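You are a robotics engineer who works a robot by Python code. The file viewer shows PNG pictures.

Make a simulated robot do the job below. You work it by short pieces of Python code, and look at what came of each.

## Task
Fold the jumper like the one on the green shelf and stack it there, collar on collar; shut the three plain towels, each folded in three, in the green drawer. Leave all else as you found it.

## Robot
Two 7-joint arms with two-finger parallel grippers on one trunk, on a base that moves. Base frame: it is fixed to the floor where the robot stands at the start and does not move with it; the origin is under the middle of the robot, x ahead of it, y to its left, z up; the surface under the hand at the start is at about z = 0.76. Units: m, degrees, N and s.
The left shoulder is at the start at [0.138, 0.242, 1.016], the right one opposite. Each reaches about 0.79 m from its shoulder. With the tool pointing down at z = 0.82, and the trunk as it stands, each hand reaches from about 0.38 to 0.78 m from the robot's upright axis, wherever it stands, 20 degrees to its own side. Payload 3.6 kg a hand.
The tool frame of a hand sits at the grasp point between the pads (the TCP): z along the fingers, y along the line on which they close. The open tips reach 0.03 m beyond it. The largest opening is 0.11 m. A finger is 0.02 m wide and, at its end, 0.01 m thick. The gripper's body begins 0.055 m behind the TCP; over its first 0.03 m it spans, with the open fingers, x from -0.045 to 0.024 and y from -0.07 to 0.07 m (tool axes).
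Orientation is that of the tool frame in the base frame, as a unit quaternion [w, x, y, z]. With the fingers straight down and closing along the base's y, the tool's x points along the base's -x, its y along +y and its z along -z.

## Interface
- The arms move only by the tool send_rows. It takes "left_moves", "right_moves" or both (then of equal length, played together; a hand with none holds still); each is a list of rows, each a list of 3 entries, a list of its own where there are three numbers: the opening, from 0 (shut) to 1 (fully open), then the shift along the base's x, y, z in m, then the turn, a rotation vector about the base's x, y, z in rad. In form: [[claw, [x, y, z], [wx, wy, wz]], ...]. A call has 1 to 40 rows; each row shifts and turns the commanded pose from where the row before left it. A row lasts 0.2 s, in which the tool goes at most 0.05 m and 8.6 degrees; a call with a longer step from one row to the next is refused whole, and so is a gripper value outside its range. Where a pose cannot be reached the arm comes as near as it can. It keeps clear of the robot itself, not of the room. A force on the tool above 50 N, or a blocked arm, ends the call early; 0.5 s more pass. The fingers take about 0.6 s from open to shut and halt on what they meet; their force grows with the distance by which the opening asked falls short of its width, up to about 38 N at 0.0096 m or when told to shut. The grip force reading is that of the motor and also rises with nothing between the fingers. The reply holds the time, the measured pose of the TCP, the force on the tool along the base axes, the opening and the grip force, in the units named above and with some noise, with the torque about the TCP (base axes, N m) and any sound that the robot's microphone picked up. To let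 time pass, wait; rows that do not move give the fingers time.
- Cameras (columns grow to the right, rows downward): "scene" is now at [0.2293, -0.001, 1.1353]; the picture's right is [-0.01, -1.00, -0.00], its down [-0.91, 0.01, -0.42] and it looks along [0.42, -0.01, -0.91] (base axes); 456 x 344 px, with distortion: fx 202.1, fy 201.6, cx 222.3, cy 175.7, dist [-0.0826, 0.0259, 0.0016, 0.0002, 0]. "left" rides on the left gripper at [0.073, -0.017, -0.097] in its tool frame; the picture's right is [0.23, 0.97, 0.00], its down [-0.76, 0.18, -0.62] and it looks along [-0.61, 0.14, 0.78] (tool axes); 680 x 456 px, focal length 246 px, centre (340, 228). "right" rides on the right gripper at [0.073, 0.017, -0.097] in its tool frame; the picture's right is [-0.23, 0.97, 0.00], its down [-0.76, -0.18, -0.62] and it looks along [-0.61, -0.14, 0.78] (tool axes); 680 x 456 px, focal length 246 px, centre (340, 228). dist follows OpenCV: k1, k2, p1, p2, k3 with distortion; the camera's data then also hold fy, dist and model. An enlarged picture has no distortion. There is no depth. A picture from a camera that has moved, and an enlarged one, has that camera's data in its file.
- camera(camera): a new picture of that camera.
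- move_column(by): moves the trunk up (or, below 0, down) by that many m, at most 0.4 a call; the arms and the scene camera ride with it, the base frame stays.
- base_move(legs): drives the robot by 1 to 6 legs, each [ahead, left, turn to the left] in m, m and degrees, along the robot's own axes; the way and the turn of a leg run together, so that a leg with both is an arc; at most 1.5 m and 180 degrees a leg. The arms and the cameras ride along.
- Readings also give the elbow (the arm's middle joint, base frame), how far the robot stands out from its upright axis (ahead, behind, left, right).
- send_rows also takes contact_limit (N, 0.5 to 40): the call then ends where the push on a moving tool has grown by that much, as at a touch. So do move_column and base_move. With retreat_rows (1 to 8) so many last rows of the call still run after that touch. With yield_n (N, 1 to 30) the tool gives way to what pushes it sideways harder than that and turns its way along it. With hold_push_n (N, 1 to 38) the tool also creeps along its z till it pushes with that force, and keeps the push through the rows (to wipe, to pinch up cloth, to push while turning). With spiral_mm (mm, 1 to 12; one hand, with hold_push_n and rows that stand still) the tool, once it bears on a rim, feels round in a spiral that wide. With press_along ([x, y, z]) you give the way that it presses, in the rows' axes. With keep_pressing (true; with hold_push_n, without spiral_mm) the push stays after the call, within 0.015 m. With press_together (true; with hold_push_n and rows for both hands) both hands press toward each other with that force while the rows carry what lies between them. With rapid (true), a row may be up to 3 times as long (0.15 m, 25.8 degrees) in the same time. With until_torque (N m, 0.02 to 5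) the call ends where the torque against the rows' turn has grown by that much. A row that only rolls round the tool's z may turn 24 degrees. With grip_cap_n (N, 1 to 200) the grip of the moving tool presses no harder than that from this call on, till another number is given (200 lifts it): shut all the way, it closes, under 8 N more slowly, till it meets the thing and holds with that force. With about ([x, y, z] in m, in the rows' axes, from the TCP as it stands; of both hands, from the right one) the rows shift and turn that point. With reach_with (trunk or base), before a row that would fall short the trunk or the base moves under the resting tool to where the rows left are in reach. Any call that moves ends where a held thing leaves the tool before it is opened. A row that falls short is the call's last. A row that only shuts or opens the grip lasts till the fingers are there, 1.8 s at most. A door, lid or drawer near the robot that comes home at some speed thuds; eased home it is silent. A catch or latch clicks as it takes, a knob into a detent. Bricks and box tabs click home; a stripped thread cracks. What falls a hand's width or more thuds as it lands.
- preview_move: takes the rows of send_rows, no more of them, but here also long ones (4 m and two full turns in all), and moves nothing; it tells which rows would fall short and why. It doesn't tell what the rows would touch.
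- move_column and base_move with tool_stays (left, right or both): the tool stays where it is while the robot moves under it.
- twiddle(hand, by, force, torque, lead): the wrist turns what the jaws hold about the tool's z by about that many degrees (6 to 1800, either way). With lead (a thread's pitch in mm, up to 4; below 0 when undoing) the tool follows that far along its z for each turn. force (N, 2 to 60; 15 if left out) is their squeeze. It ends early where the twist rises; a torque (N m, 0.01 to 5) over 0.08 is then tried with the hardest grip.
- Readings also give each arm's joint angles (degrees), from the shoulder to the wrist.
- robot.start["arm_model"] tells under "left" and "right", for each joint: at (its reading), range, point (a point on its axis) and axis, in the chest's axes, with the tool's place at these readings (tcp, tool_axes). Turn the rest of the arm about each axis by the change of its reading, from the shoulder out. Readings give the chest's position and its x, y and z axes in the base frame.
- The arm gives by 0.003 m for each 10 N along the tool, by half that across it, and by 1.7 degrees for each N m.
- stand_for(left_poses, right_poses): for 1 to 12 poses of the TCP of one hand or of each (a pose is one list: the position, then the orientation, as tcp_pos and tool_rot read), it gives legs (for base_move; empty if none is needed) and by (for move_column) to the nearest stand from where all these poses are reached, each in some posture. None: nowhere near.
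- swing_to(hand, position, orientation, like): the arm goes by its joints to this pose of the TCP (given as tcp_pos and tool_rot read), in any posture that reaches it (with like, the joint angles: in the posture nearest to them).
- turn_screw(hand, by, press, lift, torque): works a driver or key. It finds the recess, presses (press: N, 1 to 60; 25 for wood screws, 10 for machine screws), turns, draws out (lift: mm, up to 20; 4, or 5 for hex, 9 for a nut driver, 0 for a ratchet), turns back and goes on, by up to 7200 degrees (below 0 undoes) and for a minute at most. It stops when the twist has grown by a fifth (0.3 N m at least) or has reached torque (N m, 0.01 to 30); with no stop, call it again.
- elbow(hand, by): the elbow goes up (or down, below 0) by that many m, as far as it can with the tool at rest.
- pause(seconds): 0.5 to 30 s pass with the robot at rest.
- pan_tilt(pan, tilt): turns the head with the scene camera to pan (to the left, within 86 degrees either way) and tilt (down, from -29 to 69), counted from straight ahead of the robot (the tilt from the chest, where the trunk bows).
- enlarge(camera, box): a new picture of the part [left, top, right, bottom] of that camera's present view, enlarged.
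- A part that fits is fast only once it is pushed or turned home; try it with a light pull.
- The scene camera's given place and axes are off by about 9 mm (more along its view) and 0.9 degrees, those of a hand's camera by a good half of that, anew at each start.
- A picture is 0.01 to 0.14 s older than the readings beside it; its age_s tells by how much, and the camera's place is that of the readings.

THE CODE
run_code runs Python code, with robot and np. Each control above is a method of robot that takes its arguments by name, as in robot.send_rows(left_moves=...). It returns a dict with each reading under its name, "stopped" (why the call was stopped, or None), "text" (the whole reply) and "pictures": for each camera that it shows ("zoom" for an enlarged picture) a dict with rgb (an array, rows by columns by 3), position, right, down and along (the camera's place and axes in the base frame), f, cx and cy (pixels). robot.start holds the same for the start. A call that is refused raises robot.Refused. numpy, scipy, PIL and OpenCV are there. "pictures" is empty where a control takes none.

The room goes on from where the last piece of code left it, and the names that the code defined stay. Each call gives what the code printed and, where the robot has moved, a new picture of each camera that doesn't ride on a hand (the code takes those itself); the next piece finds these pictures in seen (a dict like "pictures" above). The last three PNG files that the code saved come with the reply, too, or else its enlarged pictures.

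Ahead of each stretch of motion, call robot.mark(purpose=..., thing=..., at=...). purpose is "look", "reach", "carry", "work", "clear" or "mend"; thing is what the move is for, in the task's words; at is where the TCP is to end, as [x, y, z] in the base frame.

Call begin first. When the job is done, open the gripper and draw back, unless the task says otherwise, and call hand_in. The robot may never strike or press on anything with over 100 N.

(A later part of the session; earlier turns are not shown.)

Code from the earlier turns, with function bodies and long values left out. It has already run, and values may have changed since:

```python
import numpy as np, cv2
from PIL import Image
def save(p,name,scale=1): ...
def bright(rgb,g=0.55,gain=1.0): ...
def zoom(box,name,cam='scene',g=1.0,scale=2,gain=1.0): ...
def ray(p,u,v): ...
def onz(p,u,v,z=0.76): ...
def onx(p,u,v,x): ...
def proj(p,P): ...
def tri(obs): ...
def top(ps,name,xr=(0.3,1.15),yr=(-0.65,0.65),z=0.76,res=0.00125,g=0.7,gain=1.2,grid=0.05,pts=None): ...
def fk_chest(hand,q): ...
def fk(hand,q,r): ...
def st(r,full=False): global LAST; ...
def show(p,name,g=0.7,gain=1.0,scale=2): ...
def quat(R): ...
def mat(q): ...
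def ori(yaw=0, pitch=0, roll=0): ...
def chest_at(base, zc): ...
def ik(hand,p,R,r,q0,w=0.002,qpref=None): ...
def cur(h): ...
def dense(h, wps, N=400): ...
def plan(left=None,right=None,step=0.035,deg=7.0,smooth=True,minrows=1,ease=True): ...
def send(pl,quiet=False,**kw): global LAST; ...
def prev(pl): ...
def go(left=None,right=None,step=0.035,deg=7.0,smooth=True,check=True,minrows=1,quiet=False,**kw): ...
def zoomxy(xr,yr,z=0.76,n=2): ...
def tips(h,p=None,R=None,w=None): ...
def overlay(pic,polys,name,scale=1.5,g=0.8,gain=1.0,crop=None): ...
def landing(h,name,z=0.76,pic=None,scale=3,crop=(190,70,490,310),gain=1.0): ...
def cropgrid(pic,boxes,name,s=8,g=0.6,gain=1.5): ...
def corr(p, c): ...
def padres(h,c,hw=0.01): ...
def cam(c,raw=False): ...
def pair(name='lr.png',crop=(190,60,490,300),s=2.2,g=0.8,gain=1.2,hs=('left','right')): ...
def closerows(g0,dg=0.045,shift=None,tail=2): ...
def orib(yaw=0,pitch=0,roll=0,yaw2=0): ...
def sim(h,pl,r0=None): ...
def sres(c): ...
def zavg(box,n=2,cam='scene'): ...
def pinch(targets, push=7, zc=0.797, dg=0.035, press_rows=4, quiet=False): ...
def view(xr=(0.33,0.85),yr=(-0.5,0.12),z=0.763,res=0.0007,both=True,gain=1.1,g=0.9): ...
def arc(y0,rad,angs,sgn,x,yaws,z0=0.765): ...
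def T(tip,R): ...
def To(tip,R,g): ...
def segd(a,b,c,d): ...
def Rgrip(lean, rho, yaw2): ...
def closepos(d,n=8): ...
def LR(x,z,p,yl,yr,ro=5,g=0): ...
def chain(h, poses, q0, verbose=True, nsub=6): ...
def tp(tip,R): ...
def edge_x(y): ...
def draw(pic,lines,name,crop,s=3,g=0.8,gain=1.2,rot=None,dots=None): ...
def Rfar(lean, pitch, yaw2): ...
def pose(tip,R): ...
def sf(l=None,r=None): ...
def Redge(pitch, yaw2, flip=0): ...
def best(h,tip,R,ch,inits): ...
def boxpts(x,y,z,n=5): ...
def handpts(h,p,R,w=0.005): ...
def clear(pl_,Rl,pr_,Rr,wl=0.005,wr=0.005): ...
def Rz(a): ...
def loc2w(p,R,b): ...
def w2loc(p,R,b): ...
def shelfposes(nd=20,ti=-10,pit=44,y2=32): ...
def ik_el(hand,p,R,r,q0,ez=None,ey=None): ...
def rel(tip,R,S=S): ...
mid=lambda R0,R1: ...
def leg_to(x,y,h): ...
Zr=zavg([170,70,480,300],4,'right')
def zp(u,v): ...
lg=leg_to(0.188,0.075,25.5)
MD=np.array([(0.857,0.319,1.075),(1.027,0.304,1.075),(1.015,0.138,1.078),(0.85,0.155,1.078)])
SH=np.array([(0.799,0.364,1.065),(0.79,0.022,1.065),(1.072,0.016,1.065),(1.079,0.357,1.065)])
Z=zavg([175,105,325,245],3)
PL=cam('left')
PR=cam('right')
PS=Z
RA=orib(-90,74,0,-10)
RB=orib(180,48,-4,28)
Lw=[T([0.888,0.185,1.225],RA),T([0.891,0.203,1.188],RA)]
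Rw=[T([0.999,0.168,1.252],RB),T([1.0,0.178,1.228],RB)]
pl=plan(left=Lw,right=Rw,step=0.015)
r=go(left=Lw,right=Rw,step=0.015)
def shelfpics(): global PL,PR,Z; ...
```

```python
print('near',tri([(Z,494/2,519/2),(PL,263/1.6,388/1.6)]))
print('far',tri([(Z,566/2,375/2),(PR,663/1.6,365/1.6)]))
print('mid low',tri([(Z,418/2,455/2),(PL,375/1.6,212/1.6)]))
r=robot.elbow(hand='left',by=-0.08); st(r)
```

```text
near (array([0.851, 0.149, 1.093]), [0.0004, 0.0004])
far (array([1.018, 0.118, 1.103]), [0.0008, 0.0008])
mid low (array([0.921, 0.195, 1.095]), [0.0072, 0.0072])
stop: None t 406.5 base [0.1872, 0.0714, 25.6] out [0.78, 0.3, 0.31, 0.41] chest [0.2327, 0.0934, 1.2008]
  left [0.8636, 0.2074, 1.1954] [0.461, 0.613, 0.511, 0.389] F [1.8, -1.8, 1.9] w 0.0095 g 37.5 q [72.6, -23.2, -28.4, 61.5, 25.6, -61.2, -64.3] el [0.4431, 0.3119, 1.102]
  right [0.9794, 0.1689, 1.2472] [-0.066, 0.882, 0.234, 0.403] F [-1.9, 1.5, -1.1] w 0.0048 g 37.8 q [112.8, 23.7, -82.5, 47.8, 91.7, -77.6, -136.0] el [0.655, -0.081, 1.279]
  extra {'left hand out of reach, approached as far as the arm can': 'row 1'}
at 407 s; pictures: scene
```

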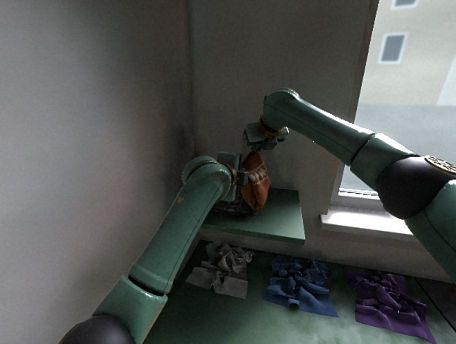

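```python
def handpts(h,p,R,w=0.005):
    s=-1 if h=='left' else 1
    P=[boxpts((-.01,.01),(-w/2-.012,w/2+.012),(-0.03,0.03)),boxpts((-.012,.012),(-w/2-.022,w/2+.022),(-0.055,-0.0)),boxpts((-.025,.025),(-.07,.07),(-.11,-.055)),boxpts((-.046,-.024),(-.022,.022),(-.105,-.058)),
       boxpts((.06,.10),(s*.017-.02,s*.017+.02),(-.125,-.085),3)]
    a=np.linspace(0,2*np.pi,12,endpoint=False)
    P+=[np.stack([0.047*np.cos(a),0.047*np.sin(a),np.full(12,z)],1) for z in np.linspace(-.12,-.23,6)]
    return np.vstack(P)@R.T+p
RA1=orib(-90,70,0,-9); RB1=orib(180,48,-2,29); RA2=orib(-90,67,0,-8); RB2=orib(180,48,0,30)
A1=T([0.886,0.243,1.158],RA1); B1=T([0.997,0.232,1.177],RB1); A2=T([0.881,0.278,1.105],RA2); B2=T([0.993,0.266,1.112],RB2)
print(clear(A1[0],RA1,B1[0],RB1,0.01),clear(A2[0],RA2,B2[0],RB2,0.01))
H=handpts('left',A2[0],RA2,0.01); print('left hand max y',H[:,1].max(),'lowest over shelf',H[H[:,0]>0.79][:,2].min())
prev(plan(left=[A1,A2],right=[B1,B2]))
r=go(left=[A1],right=[B1],step=0.025,minrows=4)
shelfpics()
```

```text
(0.028, array([0.829, 0.239, 1.253]), array([0.856, 0.237, 1.25 ])) (0.024, array([0.865, 0.286, 1.142]), array([0.88 , 0.282, 1.159]))
left hand max y 0.3988958144075996 lowest over shelf 1.0893514174913084
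6 rows: every row is in reach
4 rows: every row is in reach
stop: None t 408.0 base [0.1872, 0.0714, 25.6] out [0.81, 0.3, 0.31, 0.37] chest [0.2327, 0.0935, 1.2007]
  left [0.8575, 0.2477, 1.1693] [0.437, 0.623, 0.533, 0.371] F [0.7, -0.5, 0.5] w 0.0092 g 38.4 q [74.2, -13.1, -37.9, 64.8, 36.1, -63.9, -57.3] el [0.4401, 0.363, 1.1]
  right [0.9777, 0.2212, 1.1972] [-0.088, 0.882, 0.235, 0.398] F [-0.3, 0.6, 0.0] w 0.0048 g 37.8 q [108.0, 17.1, -83.3, 42.3, 88.6, -70.4, -136.1] el [0.6531, -0.0441, 1.257]
  extra {"left joints allow a turn about the tool's z of": [220.0, -240.0], "right joints allow a turn about the tool's z of": [310.0, -30.0]}
at 409 s; pictures: scene, z1.png, l.png, r.png
```

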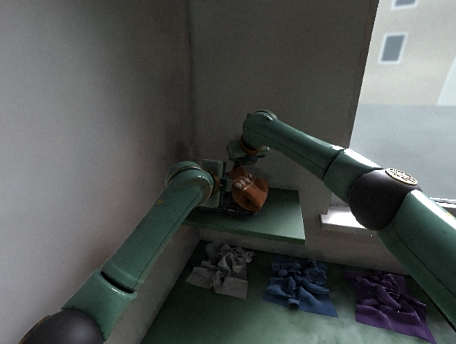

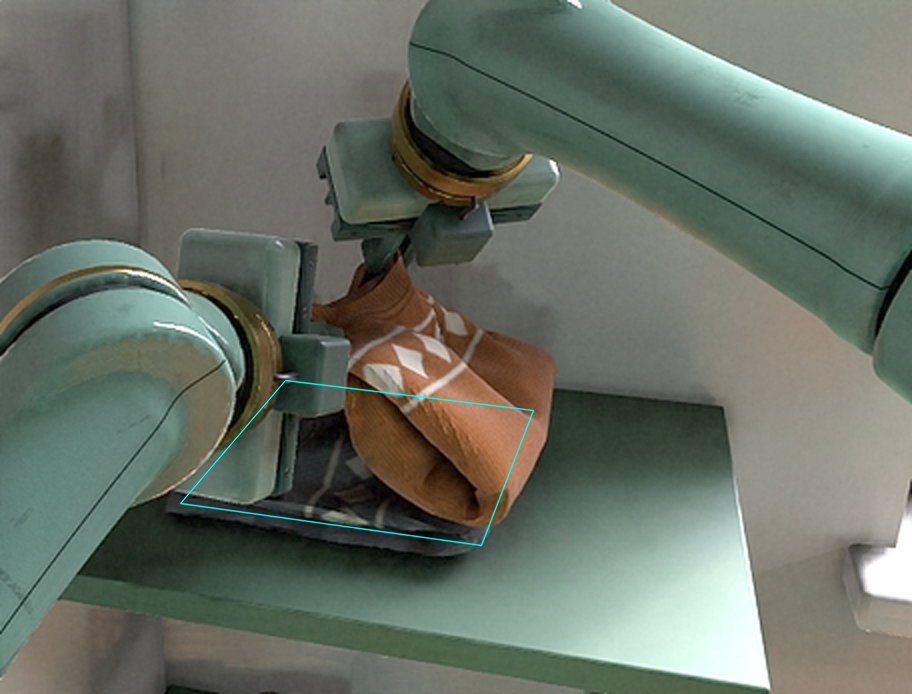

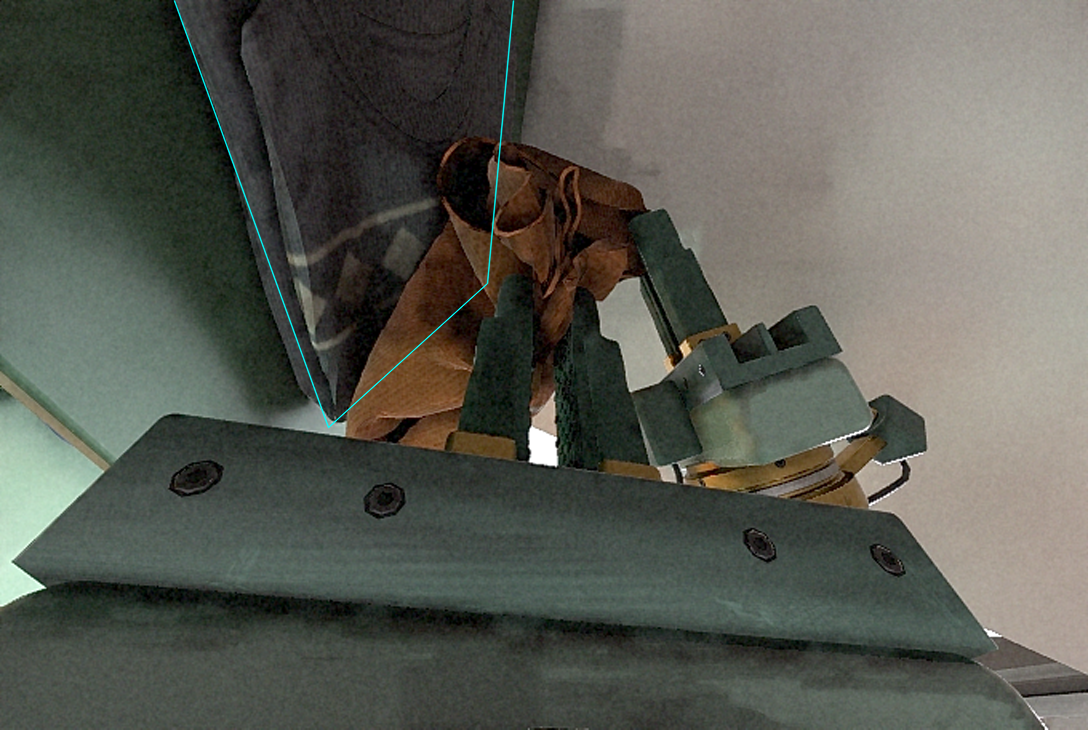

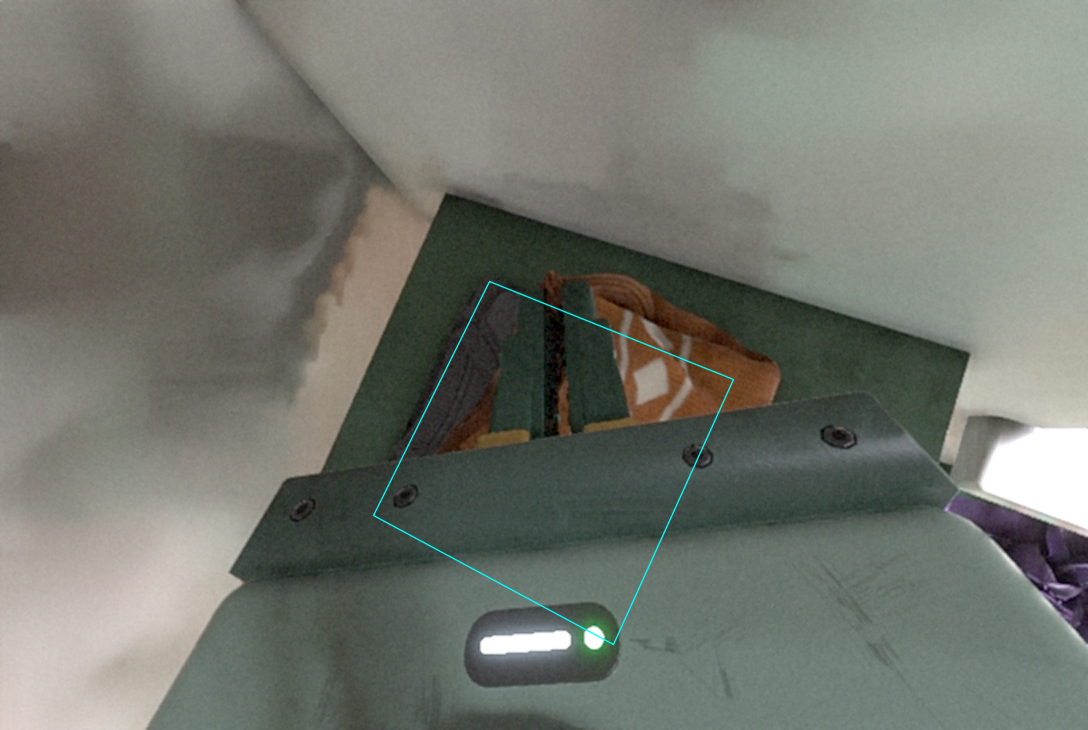

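```python
r=robot.elbow(hand='left',by=-0.06); print(r['left_elbow'])
A2=T([0.881,0.279,1.107],RA2); B2=T([0.993,0.270,1.115],RB2)
Am=T([0.883,0.268,1.133],orib(-90,68,0,-8)); Bm=T([0.995,0.259,1.147],RB2)
r=go(left=[Am,A2],right=[Bm,B2],step=0.025,minrows=4)
shelfpics()
```

```text
[0.4359, 0.3148, 1.084]
4 rows: every row is in reach
stop: None t 411.5 base [0.1872, 0.0714, 25.6] out [0.82, 0.3, 0.3, 0.35] chest [0.2321, 0.0935, 1.201]
  left [0.8537, 0.2833, 1.1193] [0.417, 0.627, 0.549, 0.362] F [0.4, -1.2, 3.3] w 0.0092 g 38.2 q [67.4, -11.9, -32.6, 66.2, 34.5, -63.9, -64.1] el [0.4261, 0.3661, 1.0669]
  right [0.9727, 0.2596, 1.1354] [-0.104, 0.882, 0.238, 0.392] F [0.4, 0.3, 1.4] w 0.0048 g 37.6 q [102.4, 12.3, -84.7, 38.4, 84.8, -62.5, -136.1] el [0.65, -0.017, 1.227]
  extra {"left joints allow a turn about the tool's z of": [220.0, -250.0], "right joints allow a turn about the tool's z of": [310.0, -30.0]}
at 412 s; pictures: scene, z1.png, l.png, r.png
```

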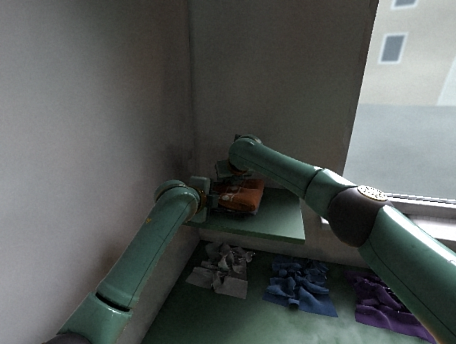

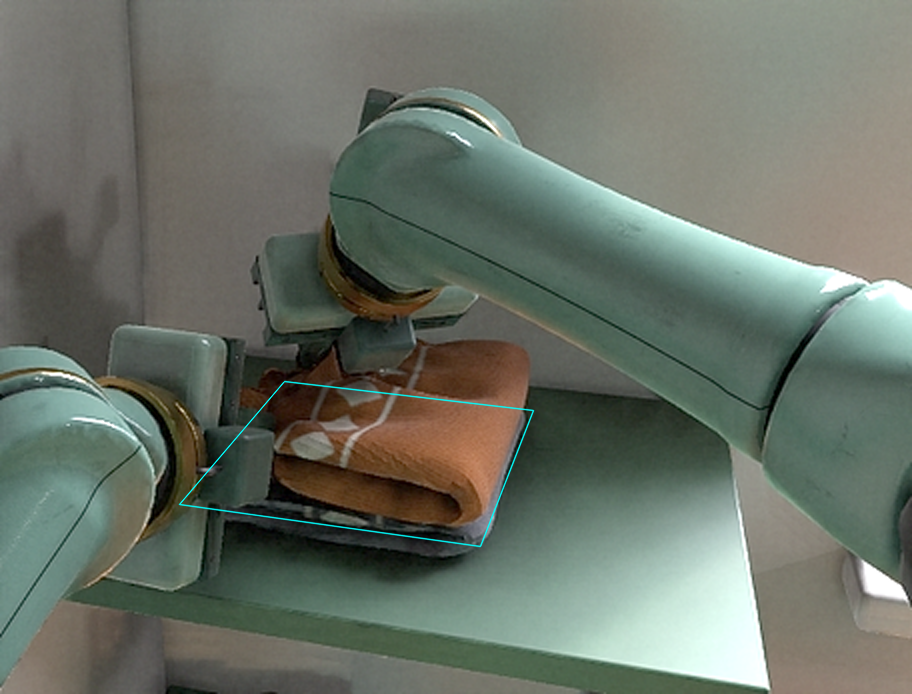

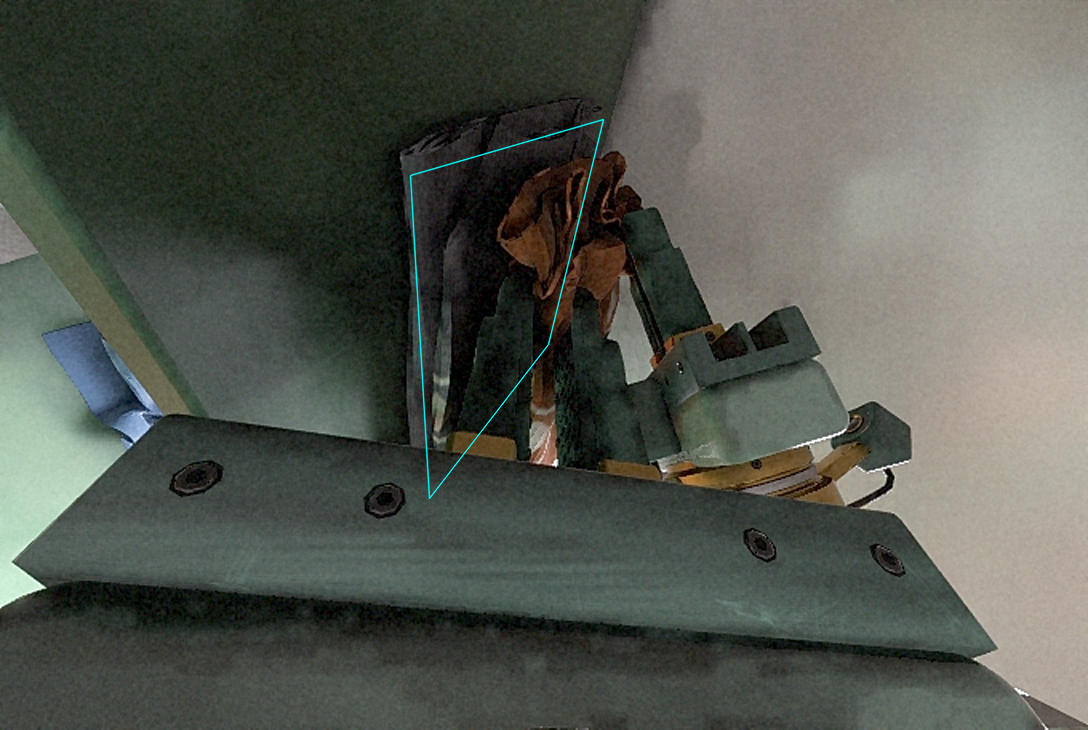

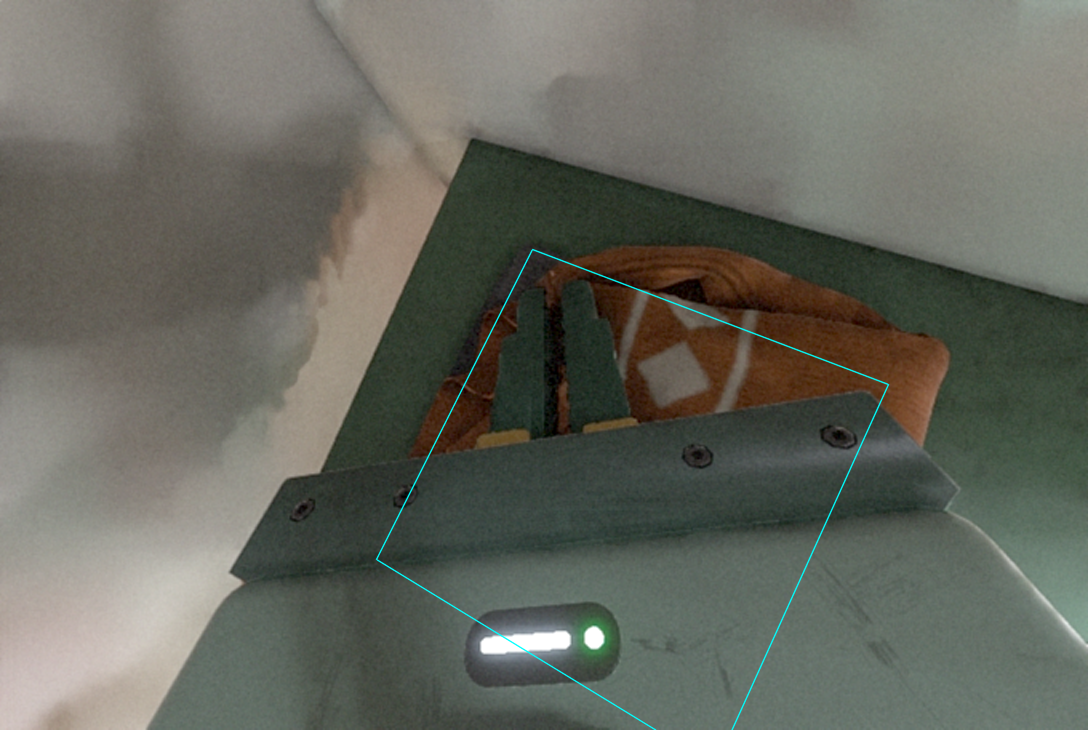

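```python
robot.mark(purpose='clear',thing='jumper on the shelf',at=[0.93,0.24,1.22])
RB3=orib(180,49,0,31)
Rw=[To([0.989,0.277,1.114],RB2,0.2),To([0.984,0.297,1.116],RB3,0.2),To([0.977,0.308,1.128],RB3,0.2)]
for w in Rw: print(clear(cur('left')[0],cur('left')[1],w[0],w[1],0.01,0.022)[0])
r=go(right=Rw[:1],step=0.01,minrows=3,quiet=True)
r=go(right=Rw[1:]+[To([0.955,0.27,1.18],orib(180,47,0,30),0.25),To([0.93,0.20,1.22],orib(180,42,0,28),0.3)],step=0.015)
Zr=zavg([190,80,470,300],4,'right'); show(Zr,'r.png',0.55,1.8)
top([Zr],'t.png',xr=(0.80,1.09),yr=(0.08,0.38),z=1.10,res=0.0004,grid=0.05,g=0.55,gain=1.8)
Z=zavg([175,140,305,240],3); show(Z,'z1.png',0.65,1.5)
```

```text
0.02
0.014
0.008
3 rows: every row is in reach
14 rows: every row is in reach
stop: None t 415.7 base [0.1872, 0.0714, 25.6] out [0.73, 0.3, 0.3, 0.43] chest [0.2321, 0.0934, 1.2011]
  left [0.8536, 0.2835, 1.1193] [0.417, 0.628, 0.549, 0.362] F [-0.4, -0.1, 3.5] w 0.0092 g 38.2 q [67.3, -11.9, -32.6, 66.2, 34.4, -63.9, -64.1] el [0.4261, 0.3661, 1.0669]
  right [0.9118, 0.1902, 1.2426] [-0.085, 0.905, 0.225, 0.351] F [0.4, 0.2, 0.5] w 0.0308 g 0.0 q [114.4, 27.0, -83.5, 63.6, 98.8, -88.7, -118.4] el [0.6551, -0.1001, 1.2859]
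  extra {"right joints allow a turn about the tool's z of": [290.0, -50.0]}
at 416 s; pictures: scene, r.png, t.png, z1.png
```

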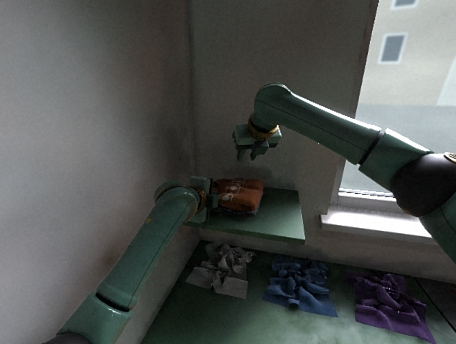

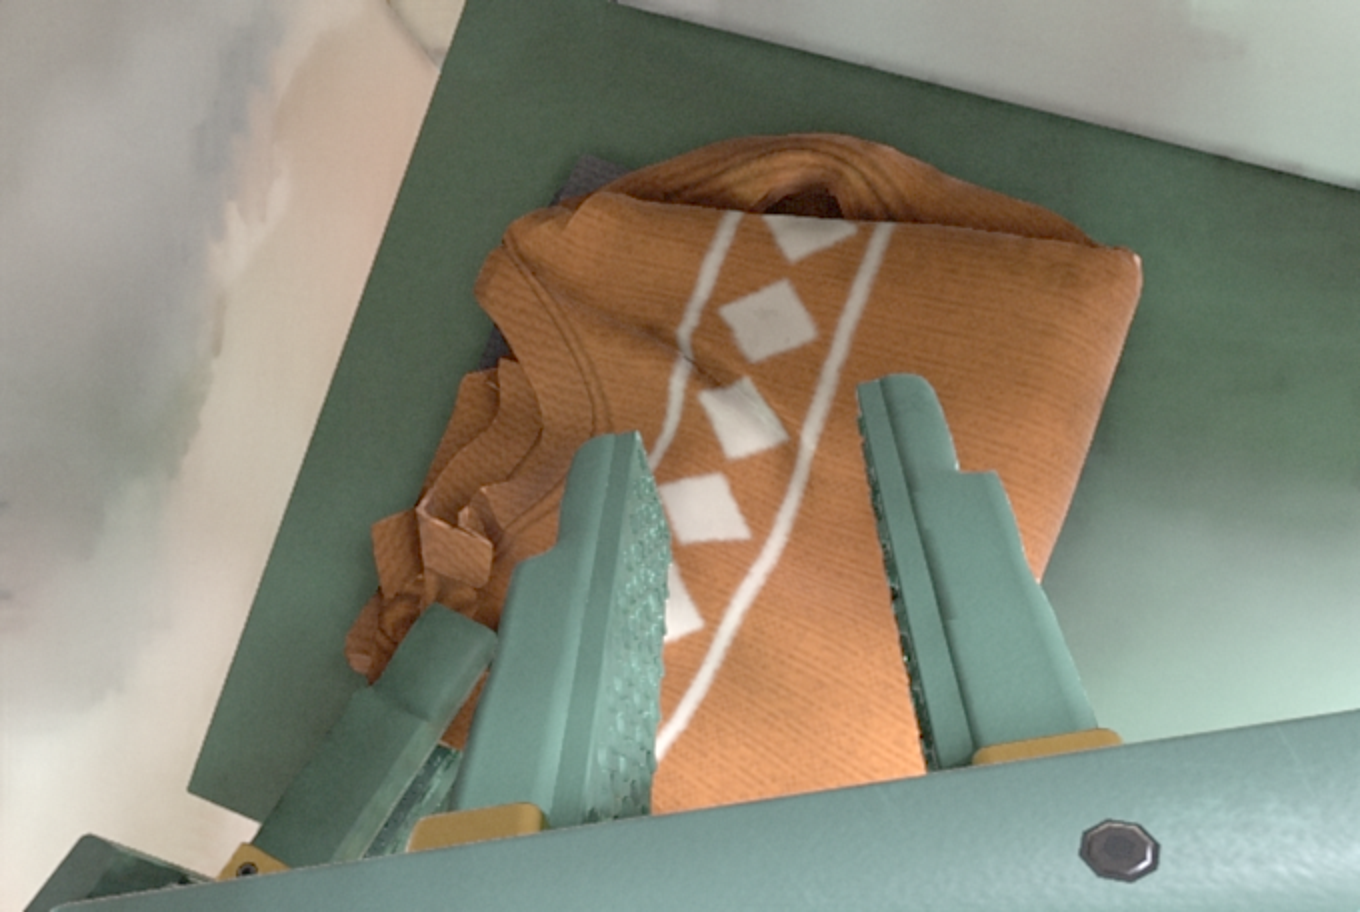

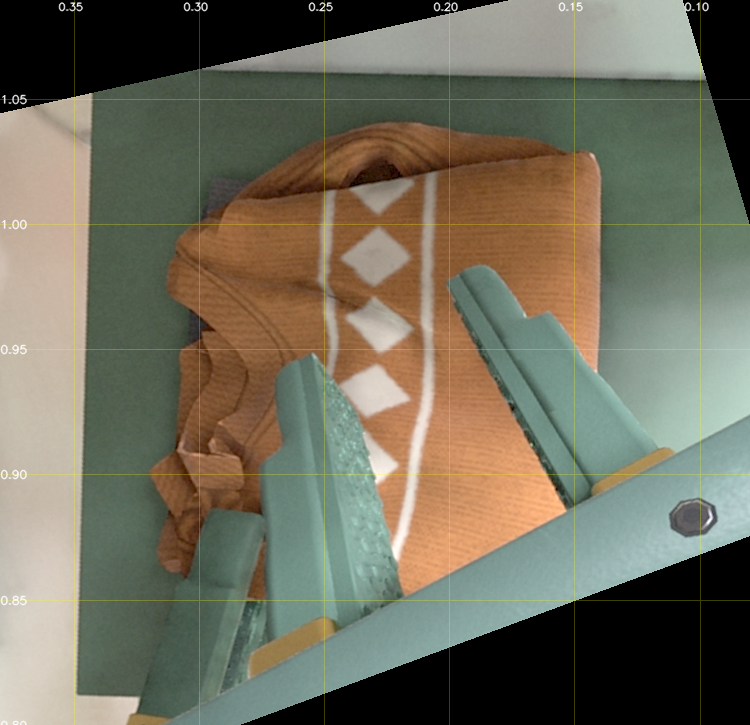

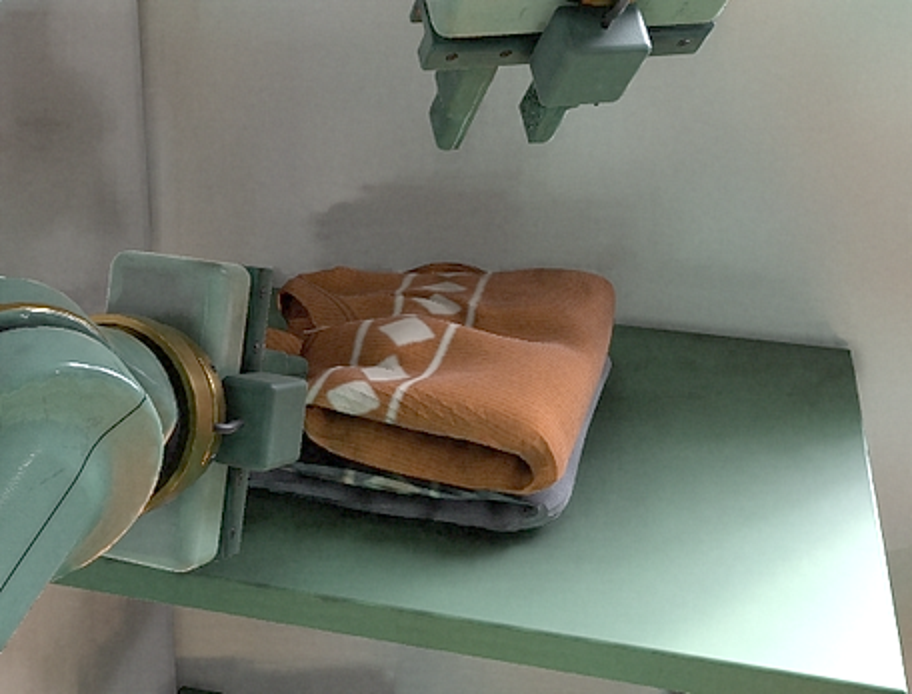

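```python
robot.mark(purpose='clear',thing='jumper on the shelf',at=[0.76,0.27,1.135])
p,R_,_=cur('left')
r=go(left=[(p+np.array([0.003,-0.002,0.014]),R_,0.27)],step=0.01,minrows=3,quiet=True); print(r['left_elbow'],r['left_wrist_force'])
lg=leg_to(0.10,0.066,25.6)
r=robot.base_move(legs=[lg]); st(r)
Zr=zavg([190,40,470,260],4,'right'); show(Zr,'r.png',0.55,1.8)
top([Zr],'t.png',xr=(0.80,1.09),yr=(0.08,0.38),z=1.10,res=0.0004,grid=0.05,g=0.55,gain=1.8)
Z=zavg([185,140,305,230],3); show(Z,'z1.png',0.65,1.5)
```

```text
3 rows: every row is in reach
[0.4311, 0.363, 1.0769] [-0.2, 0.0, 0.3]
stop: None t 417.9 base [0.0989, 0.0657, 25.5] out [0.74, 0.31, 0.3, 0.43] chest [0.1468, 0.0888, 1.2011]
  left [0.7706, 0.2763, 1.1305] [0.416, 0.628, 0.551, 0.361] F [0.3, -0.2, 0.7] w 0.0297 g 0.1 q [69.2, -12.7, -32.1, 65.0, 35.0, -65.0, -63.6] el [0.3432, 0.359, 1.0772]
  right [0.8273, 0.1857, 1.2405] [-0.085, 0.906, 0.225, 0.349] F [0.6, -0.1, 0.0] w 0.0308 g 0.1 q [114.4, 26.9, -83.5, 63.4, 98.9, -88.7, -118.4] el [0.5671, -0.1049, 1.286]
at 418 s; pictures: scene, r.png, t.png, z1.png
```

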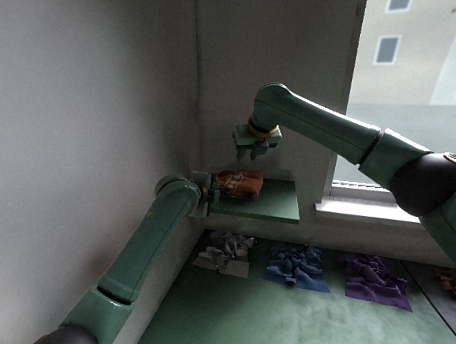

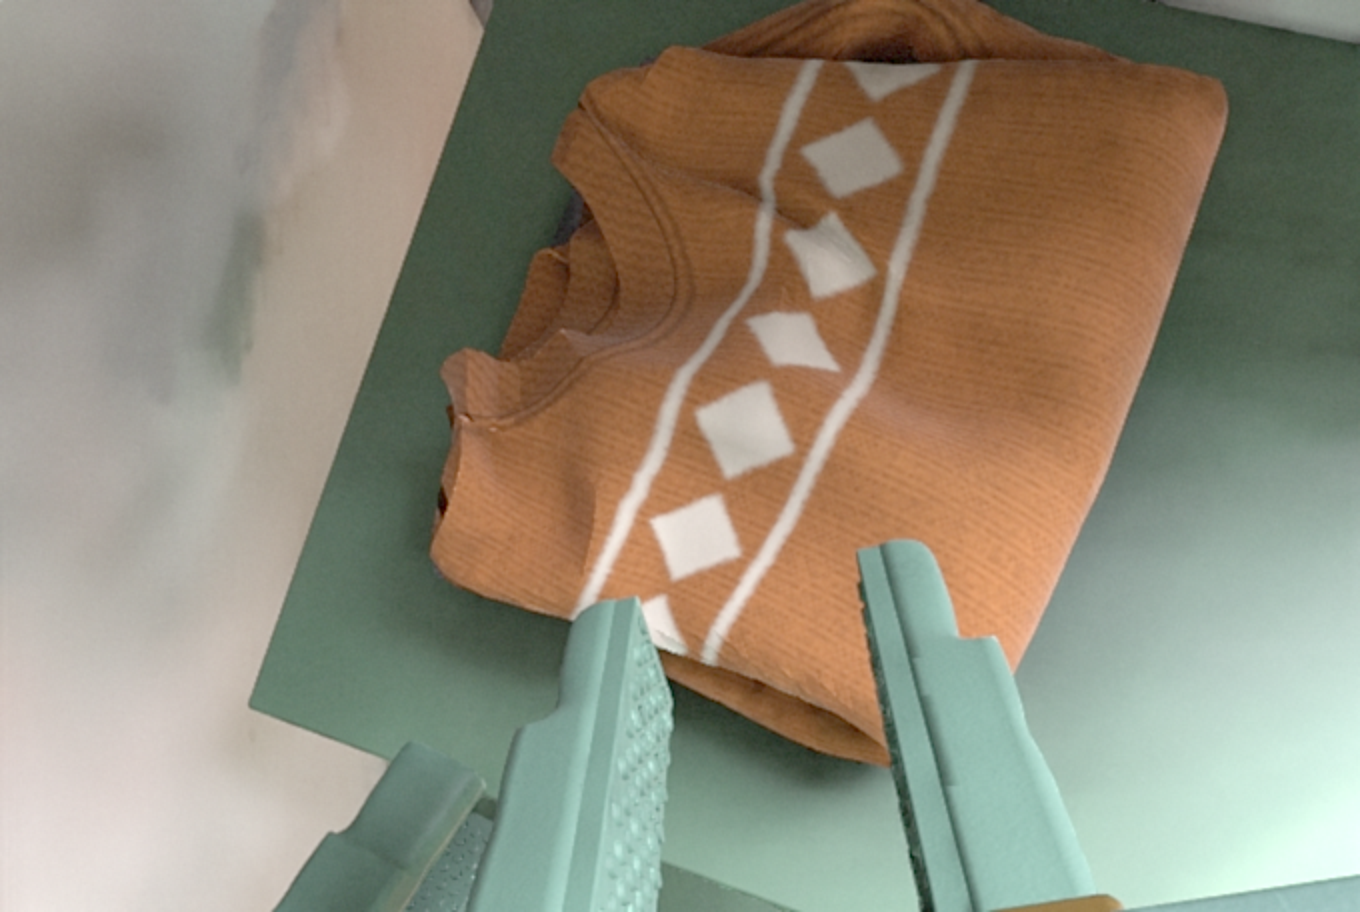

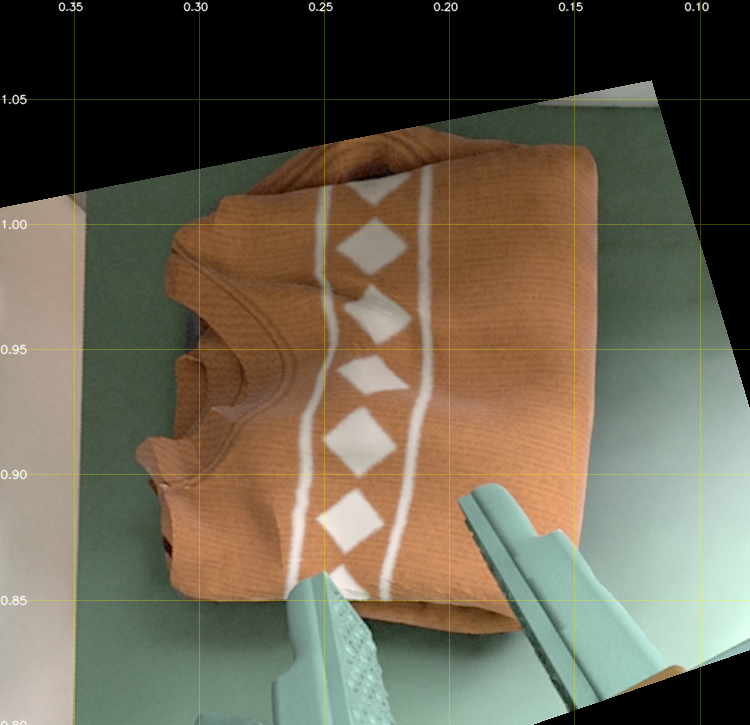

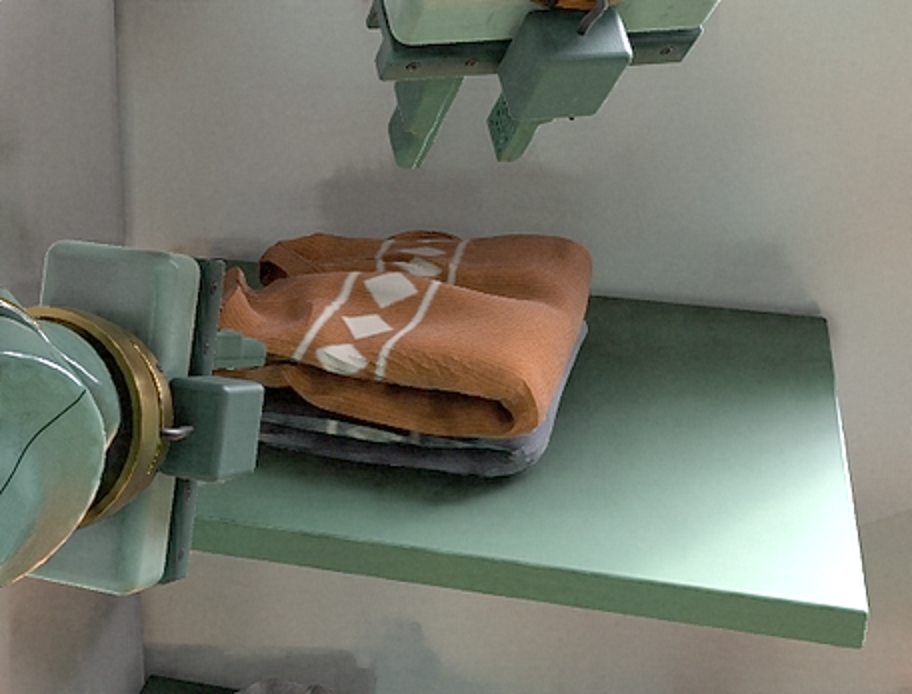

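```python
Zl=zavg([200,60,460,330],4,'left')
im=bright(Zl['rgb'],0.55,1.7); Image.fromarray(cv2.resize(np.ascontiguousarray(np.rot90(im,1)),None,fx=1.6,fy=1.6,interpolation=cv2.INTER_CUBIC)).save('l.png')
# heights of the diamonds by the right camera and the scene camera
PRz=Zr
for (us,vs),(ur,vr) in [((390,289),(745,430)),((367,326),(695,537)),((421,267),(830,255)),((590,250),(1222,88))]:
    print(tri([(Z,us/2,vs/2),(PRz,ur/2,vr/2)]))
```

```text
(array([0.902, 0.229, 1.131]), [0.0013, 0.0013])
(array([0.876, 0.235, 1.123]), [0.0013, 0.0013])
(array([0.952, 0.224, 1.124]), [0.0005, 0.0005])
(array([1.017, 0.146, 1.116]), [0.0002, 0.0002])
at 418 s; pictures: l.png
```

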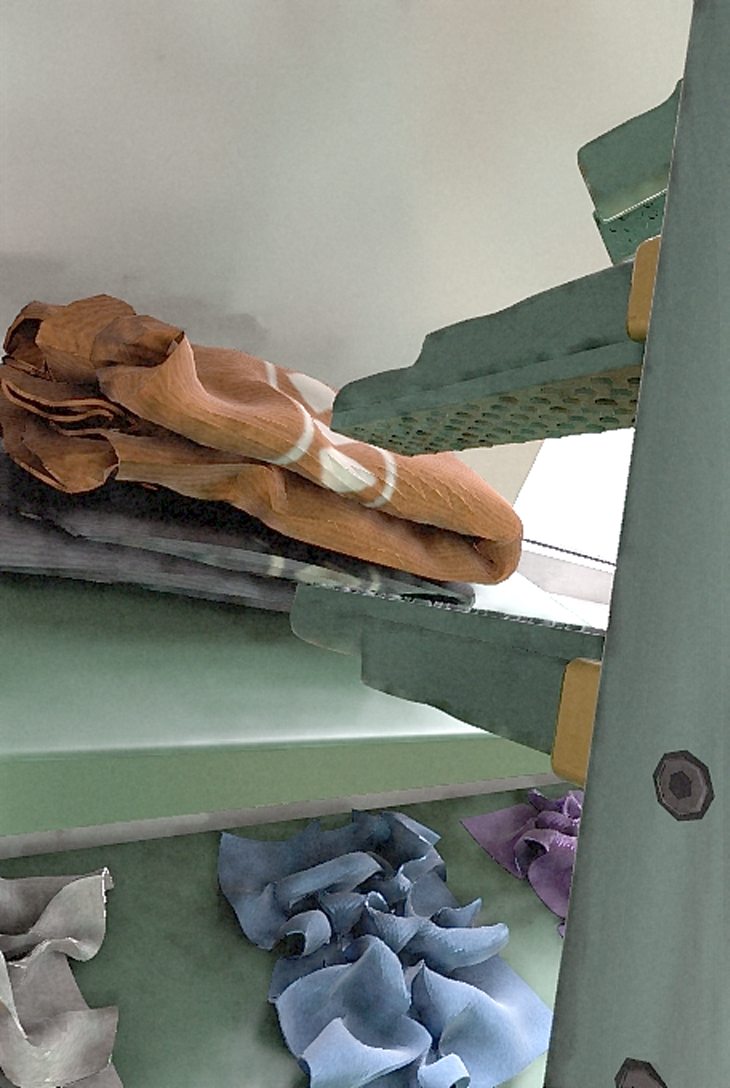

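```python
print(Zl['rgb'].shape)
H_,W_=Zl['rgb'].shape[:2]
def lpx(u,v):  # from rotated, scaled picture to zoom pixel
    u/=1.6; v/=1.6; return (W_-1-v,u)
print('collar near corner',tri([(Z,232/2,270/2),(PRz,455/2,355/2)]))
print('far shoulder',tri([(Z,320/2,235/2),(PRz,665/2,50/2)]))
print('collar far corner',tri([(Z,262/2,258/2),(PRz,555/2,155/2)]))
print('near shoulder',tri([(Zl,*lpx(183,335)),(PRz,432/2,555/2)]))
print('near band',tri([(Zl,*lpx(278,462)),(PRz,578/2,612/2)]),tri([(Z,297/2,358/2),(PRz,578/2,612/2)]))
print('neck',tri([(Z,268/2,280/2),(PRz,565/2,330/2)]))
```

```text
(456, 680, 3)
collar near corner (array([0.901, 0.305, 1.133]), [0.0013, 0.0013])
far shoulder (array([0.997, 0.284, 1.119]), [0.0013, 0.0013])
collar far corner (array([0.966, 0.307, 1.115]), [0.002, 0.002])
near shoulder (array([0.852, 0.293, 1.137]), [0.0021, 0.0021])
near band (array([0.851, 0.26 , 1.114]), [0.0005, 0.0005]) (array([0.851, 0.261, 1.115]), [0.0016, 0.0016])
neck (array([0.919, 0.289, 1.121]), [0.0048, 0.0048])
at 418 s; pictures: none, as the robot has not moved
```

```python
robot.mark(purpose='reach',thing='purple towel (near corners)',at=[0.82,-0.19,0.83])
lg=leg_to(0.02,-0.24,0.0); print(lg)
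# sweep check of the left fingertip
bx,by,bh=LAST['robot x, y, heading']; p,R_,_=cur('left'); pl,_=w2loc(p+0.03*R_[:,2],R_,(bx,by,bh))
x,y,h=bx,by,bh
for k in range(20):
    d=Rz(h+lg[2]/40)[:2,:2]@np.array(lg[:2])/20; x+=d[0]; y+=d[1]; h+=lg[2]/20
    if k%3==0: print(loc2w(pl,np.eye(3),(x,y,h))[0])
r=robot.base_move(legs=[lg]); st(r)
```

```text
[-0.14562058266442596, -0.28307966297682924, -25.5]
[0.802 0.241 1.119]
[0.809 0.146 1.119]
[0.81  0.051 1.119]
[ 0.804 -0.044  1.119]
[ 0.792 -0.139  1.119]
[ 0.774 -0.232  1.119]
[ 0.749 -0.324  1.119]
stop: None t 421.0 base [0.0194, -0.2409, 0.2] out [0.73, 0.32, 0.3, 0.43] chest [0.0684, -0.2427, 1.2014]
  left [0.7129, -0.3398, 1.132] [0.485, 0.733, 0.398, 0.261] F [-0.2, -0.3, 0.9] w 0.0297 g 0.0 q [69.2, -12.7, -32.1, 65.0, 35.0, -65.0, -63.6] el [0.363, -0.0829, 1.077]
  right [0.7244, -0.446, 1.2417] [-0.006, 0.933, 0.021, 0.36] F [0.1, 0.0, 0.1] w 0.0308 g 0.1 q [114.4, 27.0, -83.5, 63.5, 98.8, -88.7, -118.4] el [0.367, -0.5979, 1.2849]
at 421 s; pictures: scene
```

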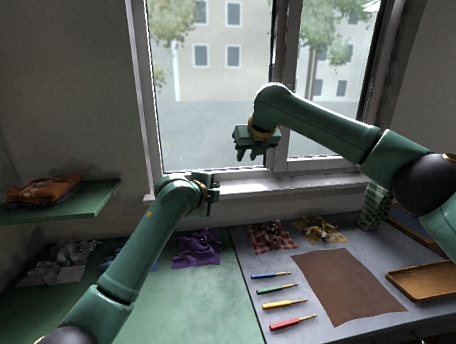

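```python
r=robot.move_column(by=-0.085); st(r)
r=robot.pan_tilt(pan=5,tilt=48)
Zp=zoomxy((0.78,1.08),(-0.44,-0.14),0.76,n=3); show(Zp,'z1.png',0.7,1.4)
Zd=zavg([60,225,300,344],3); show(Zd,'z2.png',0.5,1.6)
top([cam('scene'),Zp],'t.png',xr=(0.74,1.1),yr=(-0.48,-0.1),z=0.762,res=0.0005,g=0.7,gain=1.4)
```

```text
stop: None t 422.6 base [0.0195, -0.2406, 0.2] out [0.73, 0.32, 0.3, 0.45] chest [0.0978, -0.2416, 1.1161]
  left [0.7121, -0.3389, 1.049] [0.485, 0.732, 0.4, 0.261] F [-0.3, -0.2, 0.9] w 0.0297 g 0.0 q [73.7, -7.0, -41.0, 75.3, 38.3, -70.1, -51.9] el [0.3961, -0.055, 0.9829]
  right [0.7234, -0.445, 1.159] [-0.007, 0.932, 0.023, 0.362] F [-0.1, 0.4, 0.5] w 0.0308 g 0.0 q [107.4, 28.3, -60.5, 74.3, 91.7, -107.3, -110.3] el [0.4039, -0.6071, 1.1501]
at 424 s; pictures: scene, z1.png, z2.png, t.png
```

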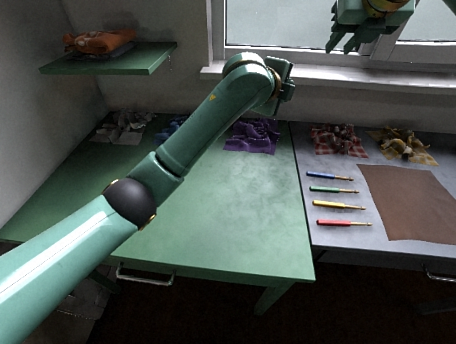

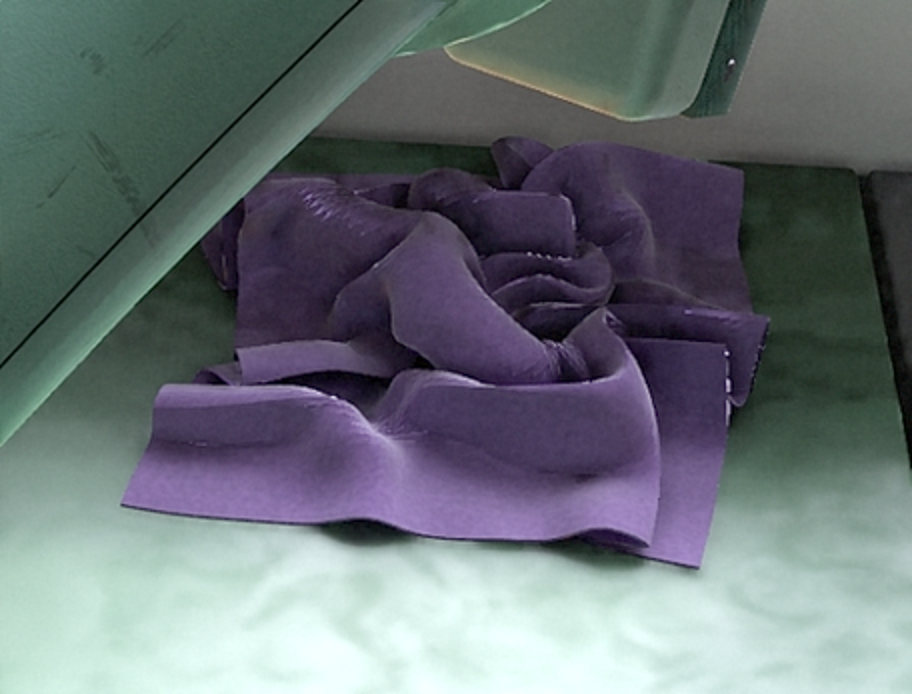

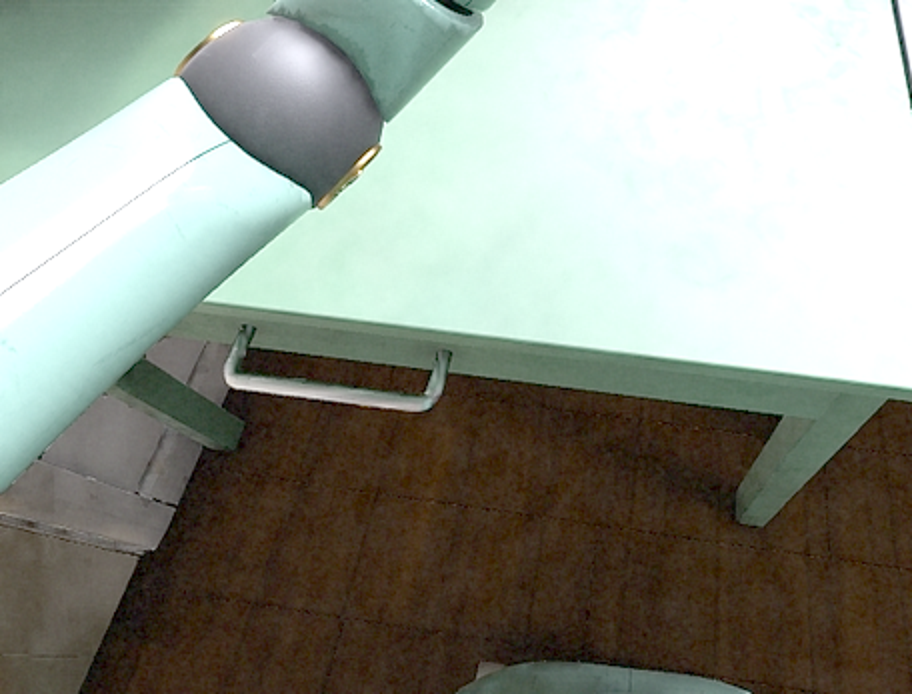

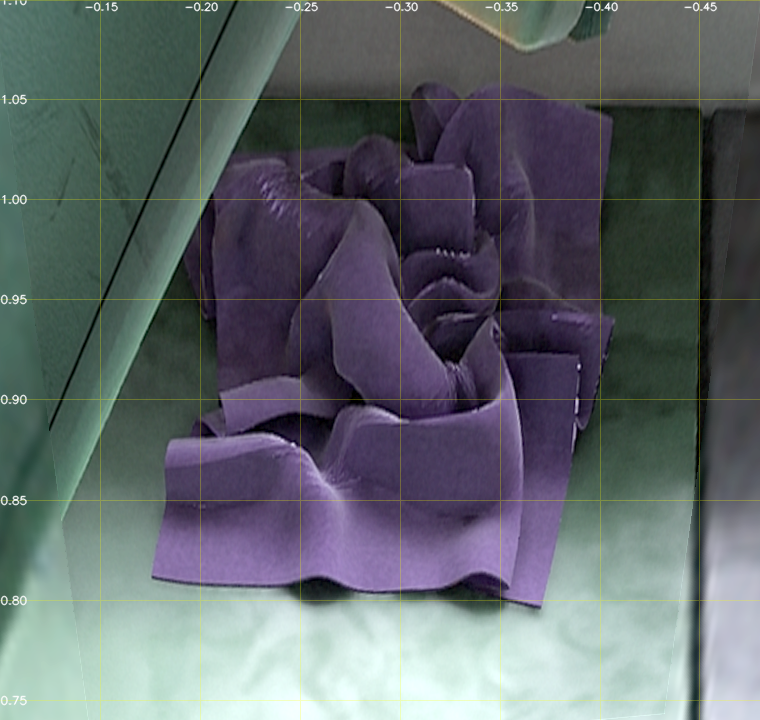

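```python
for xo in (0,0.02,0.04):
    print(sf(l=[pose([0.828+xo,-0.188,0.76],orib(-90,0,-5))],r=[pose([0.813+xo,-0.367,0.76],orib(90,0,5))]))
print('blue',sf(l=[pose([0.85,0.095,0.76],orib(-90,0,-30))],r=[pose([0.835,-0.13,0.76],orib(90,0,5))]))
for b,zc in [((0.17,-0.24,0),1.116),((0.17,-0.24,0),1.07),((0.15,-0.24,0),1.04)]:
    ch=chest_at(b,zc)
    for h,tip,R_ in [('left',[0.828,-0.188,0.76],orib(-90,0,-5)),('right',[0.813,-0.367,0.76],orib(90,0,5))]:
        q,e,a,pts=ik(h,tp(tip,R_),R_,ch,[90,10,-88,54,120,-100,-5]); print(b,zc,h,q.round(0),round(e,4),pts[3])
```

```text
None
None
None
blue ([[0.15, 0.225, 0.0]], -0.1, array([ 0.169, -0.015,  0.2  ]))
(0.17, -0.24, 0) 1.116 left [ 89.  -6. -89.  23. 114. -91. -35.] 0.0 [ 0.568 -0.058  1.04 ]
(0.17, -0.24, 0) 1.116 right [ 88.  14. -87.  50. 111. -92. -27.] 0.0 [ 0.568 -0.53   1.033]
(0.17, -0.24, 0) 1.07 left [ 95.   5. -86.  47. 114. -98. -19.] 0.0 [0.595 0.    1.009]
(0.17, -0.24, 0) 1.07 right [ 94.  20. -85.  63. 114. -99. -17.] 0.0 [ 0.584 -0.561  1.005]
(0.15, -0.24, 0) 1.04 left [ 100.    4.  -85.   44.  117. -102.  -19.] 0.0 [ 0.589 -0.006  0.995]
(0.15, -0.24, 0) 1.04 right [  99.   19.  -84.   61.  117. -103.  -16.] 0.0 [ 0.579 -0.557  0.99 ]
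at 424 s; pictures: scene
```

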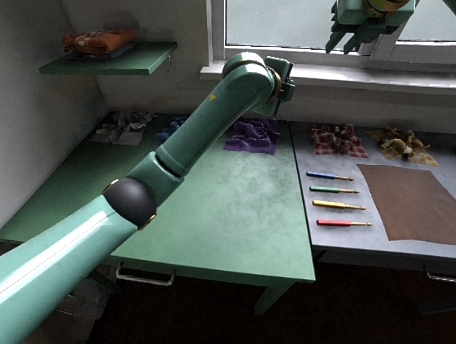

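```python
r=robot.move_column(by=-0.066); print(r['chest position'],r['chest axes'])
RLv=orib(-90,0,-5); RRv=orib(90,0,5)
r=go(left=[([0.705,-0.25,0.93],orib(-90,35,-3,-15),0.28),To([0.70,-0.188,0.83],RLv,0.28)],
     right=[([0.705,-0.42,1.0],orib(135,20,2,2),0.28),To([0.685,-0.367,0.83],RRv,0.28)],step=0.035)
r=robot.base_move(legs=[[0.128,0,0]]); st(r)
def land(h,name,z=0.76,box=(250,130,480,320),g=0.75,gain=1.3,scale=1.6):
    Zh=zavg(list(box),2,h); t=tips(h); tl=[a-np.array([0,0,a[:,2].min()-z]) for a in t]
    overlay(Zh,[(a,(255,255,0)) for a in t]+[(a,(0,255,255)) for a in tl],name,scale=scale,g=g,gain=gain); return Zh
Zl=land('left','l.png',box=(220,90,470,300)); Zr=land('right','r.png',box=(220,90,470,300))
top([Zl],'t.png',xr=(0.76,0.9),yr=(-0.28,-0.13),z=0.761,res=0.00025,grid=0.02)
```

```text
[0.1254, -0.2415, 1.0509] [[0.9557, 0.0041, -0.2942], [-0.0043, 1.0, 0.0001], [0.2942, 0.0012, 0.9557]]
16 rows: every row is in reach
stop: None t 429.5 base [0.0195, -0.2406, 0.2] out [0.74, 0.32, 0.3, 0.38] chest [0.1264, -0.2415, 1.0508]
  left [0.701, -0.1856, 0.7922] [0.032, 0.708, 0.705, -0.032] F [0.3, -0.2, 0.3] w 0.0297 g 0.1 q [83.8, -8.1, -30.2, 39.1, 73.3, -124.4, -20.4] el [0.4362, -0.057, 0.9469]
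  right [0.6855, -0.3699, 0.7924] [-0.03, 0.706, -0.706, -0.032] F [0.0, 0.2, 0.5] w 0.0308 g 0.0 q [92.2, 17.0, -72.5, 58.7, 110.6, -110.1, -15.2] el [0.4441, -0.5469, 0.9749]
  extra {"left joints allow a turn about the tool's z of": [150.0, -200.0], "right joints allow a turn about the tool's z of": [210.0, -160.0]}
stop: None t 435.1 base [0.1467, -0.2468, 0.3] out [0.74, 0.32, 0.3, 0.38] chest [0.2564, -0.2412, 1.0509]
  left [0.8306, -0.185, 0.7918] [0.032, 0.707, 0.706, -0.032] F [0.3, -0.2, 0.3] w 0.0297 g 0.0 q [83.8, -8.1, -30.2, 39.1, 73.3, -124.4, -20.4] el [0.565, -0.0561, 0.9469]
  right [0.8155, -0.3692, 0.7921] [-0.028, 0.707, -0.706, -0.032] F [0.0, 0.1, 0.5] w 0.0308 g 0.1 q [92.2, 17.0, -72.5, 58.6, 110.6, -110.1, -15.2] el [0.5737, -0.546, 0.9749]
at 435 s; pictures: scene, l.png, r.png, t.png
```

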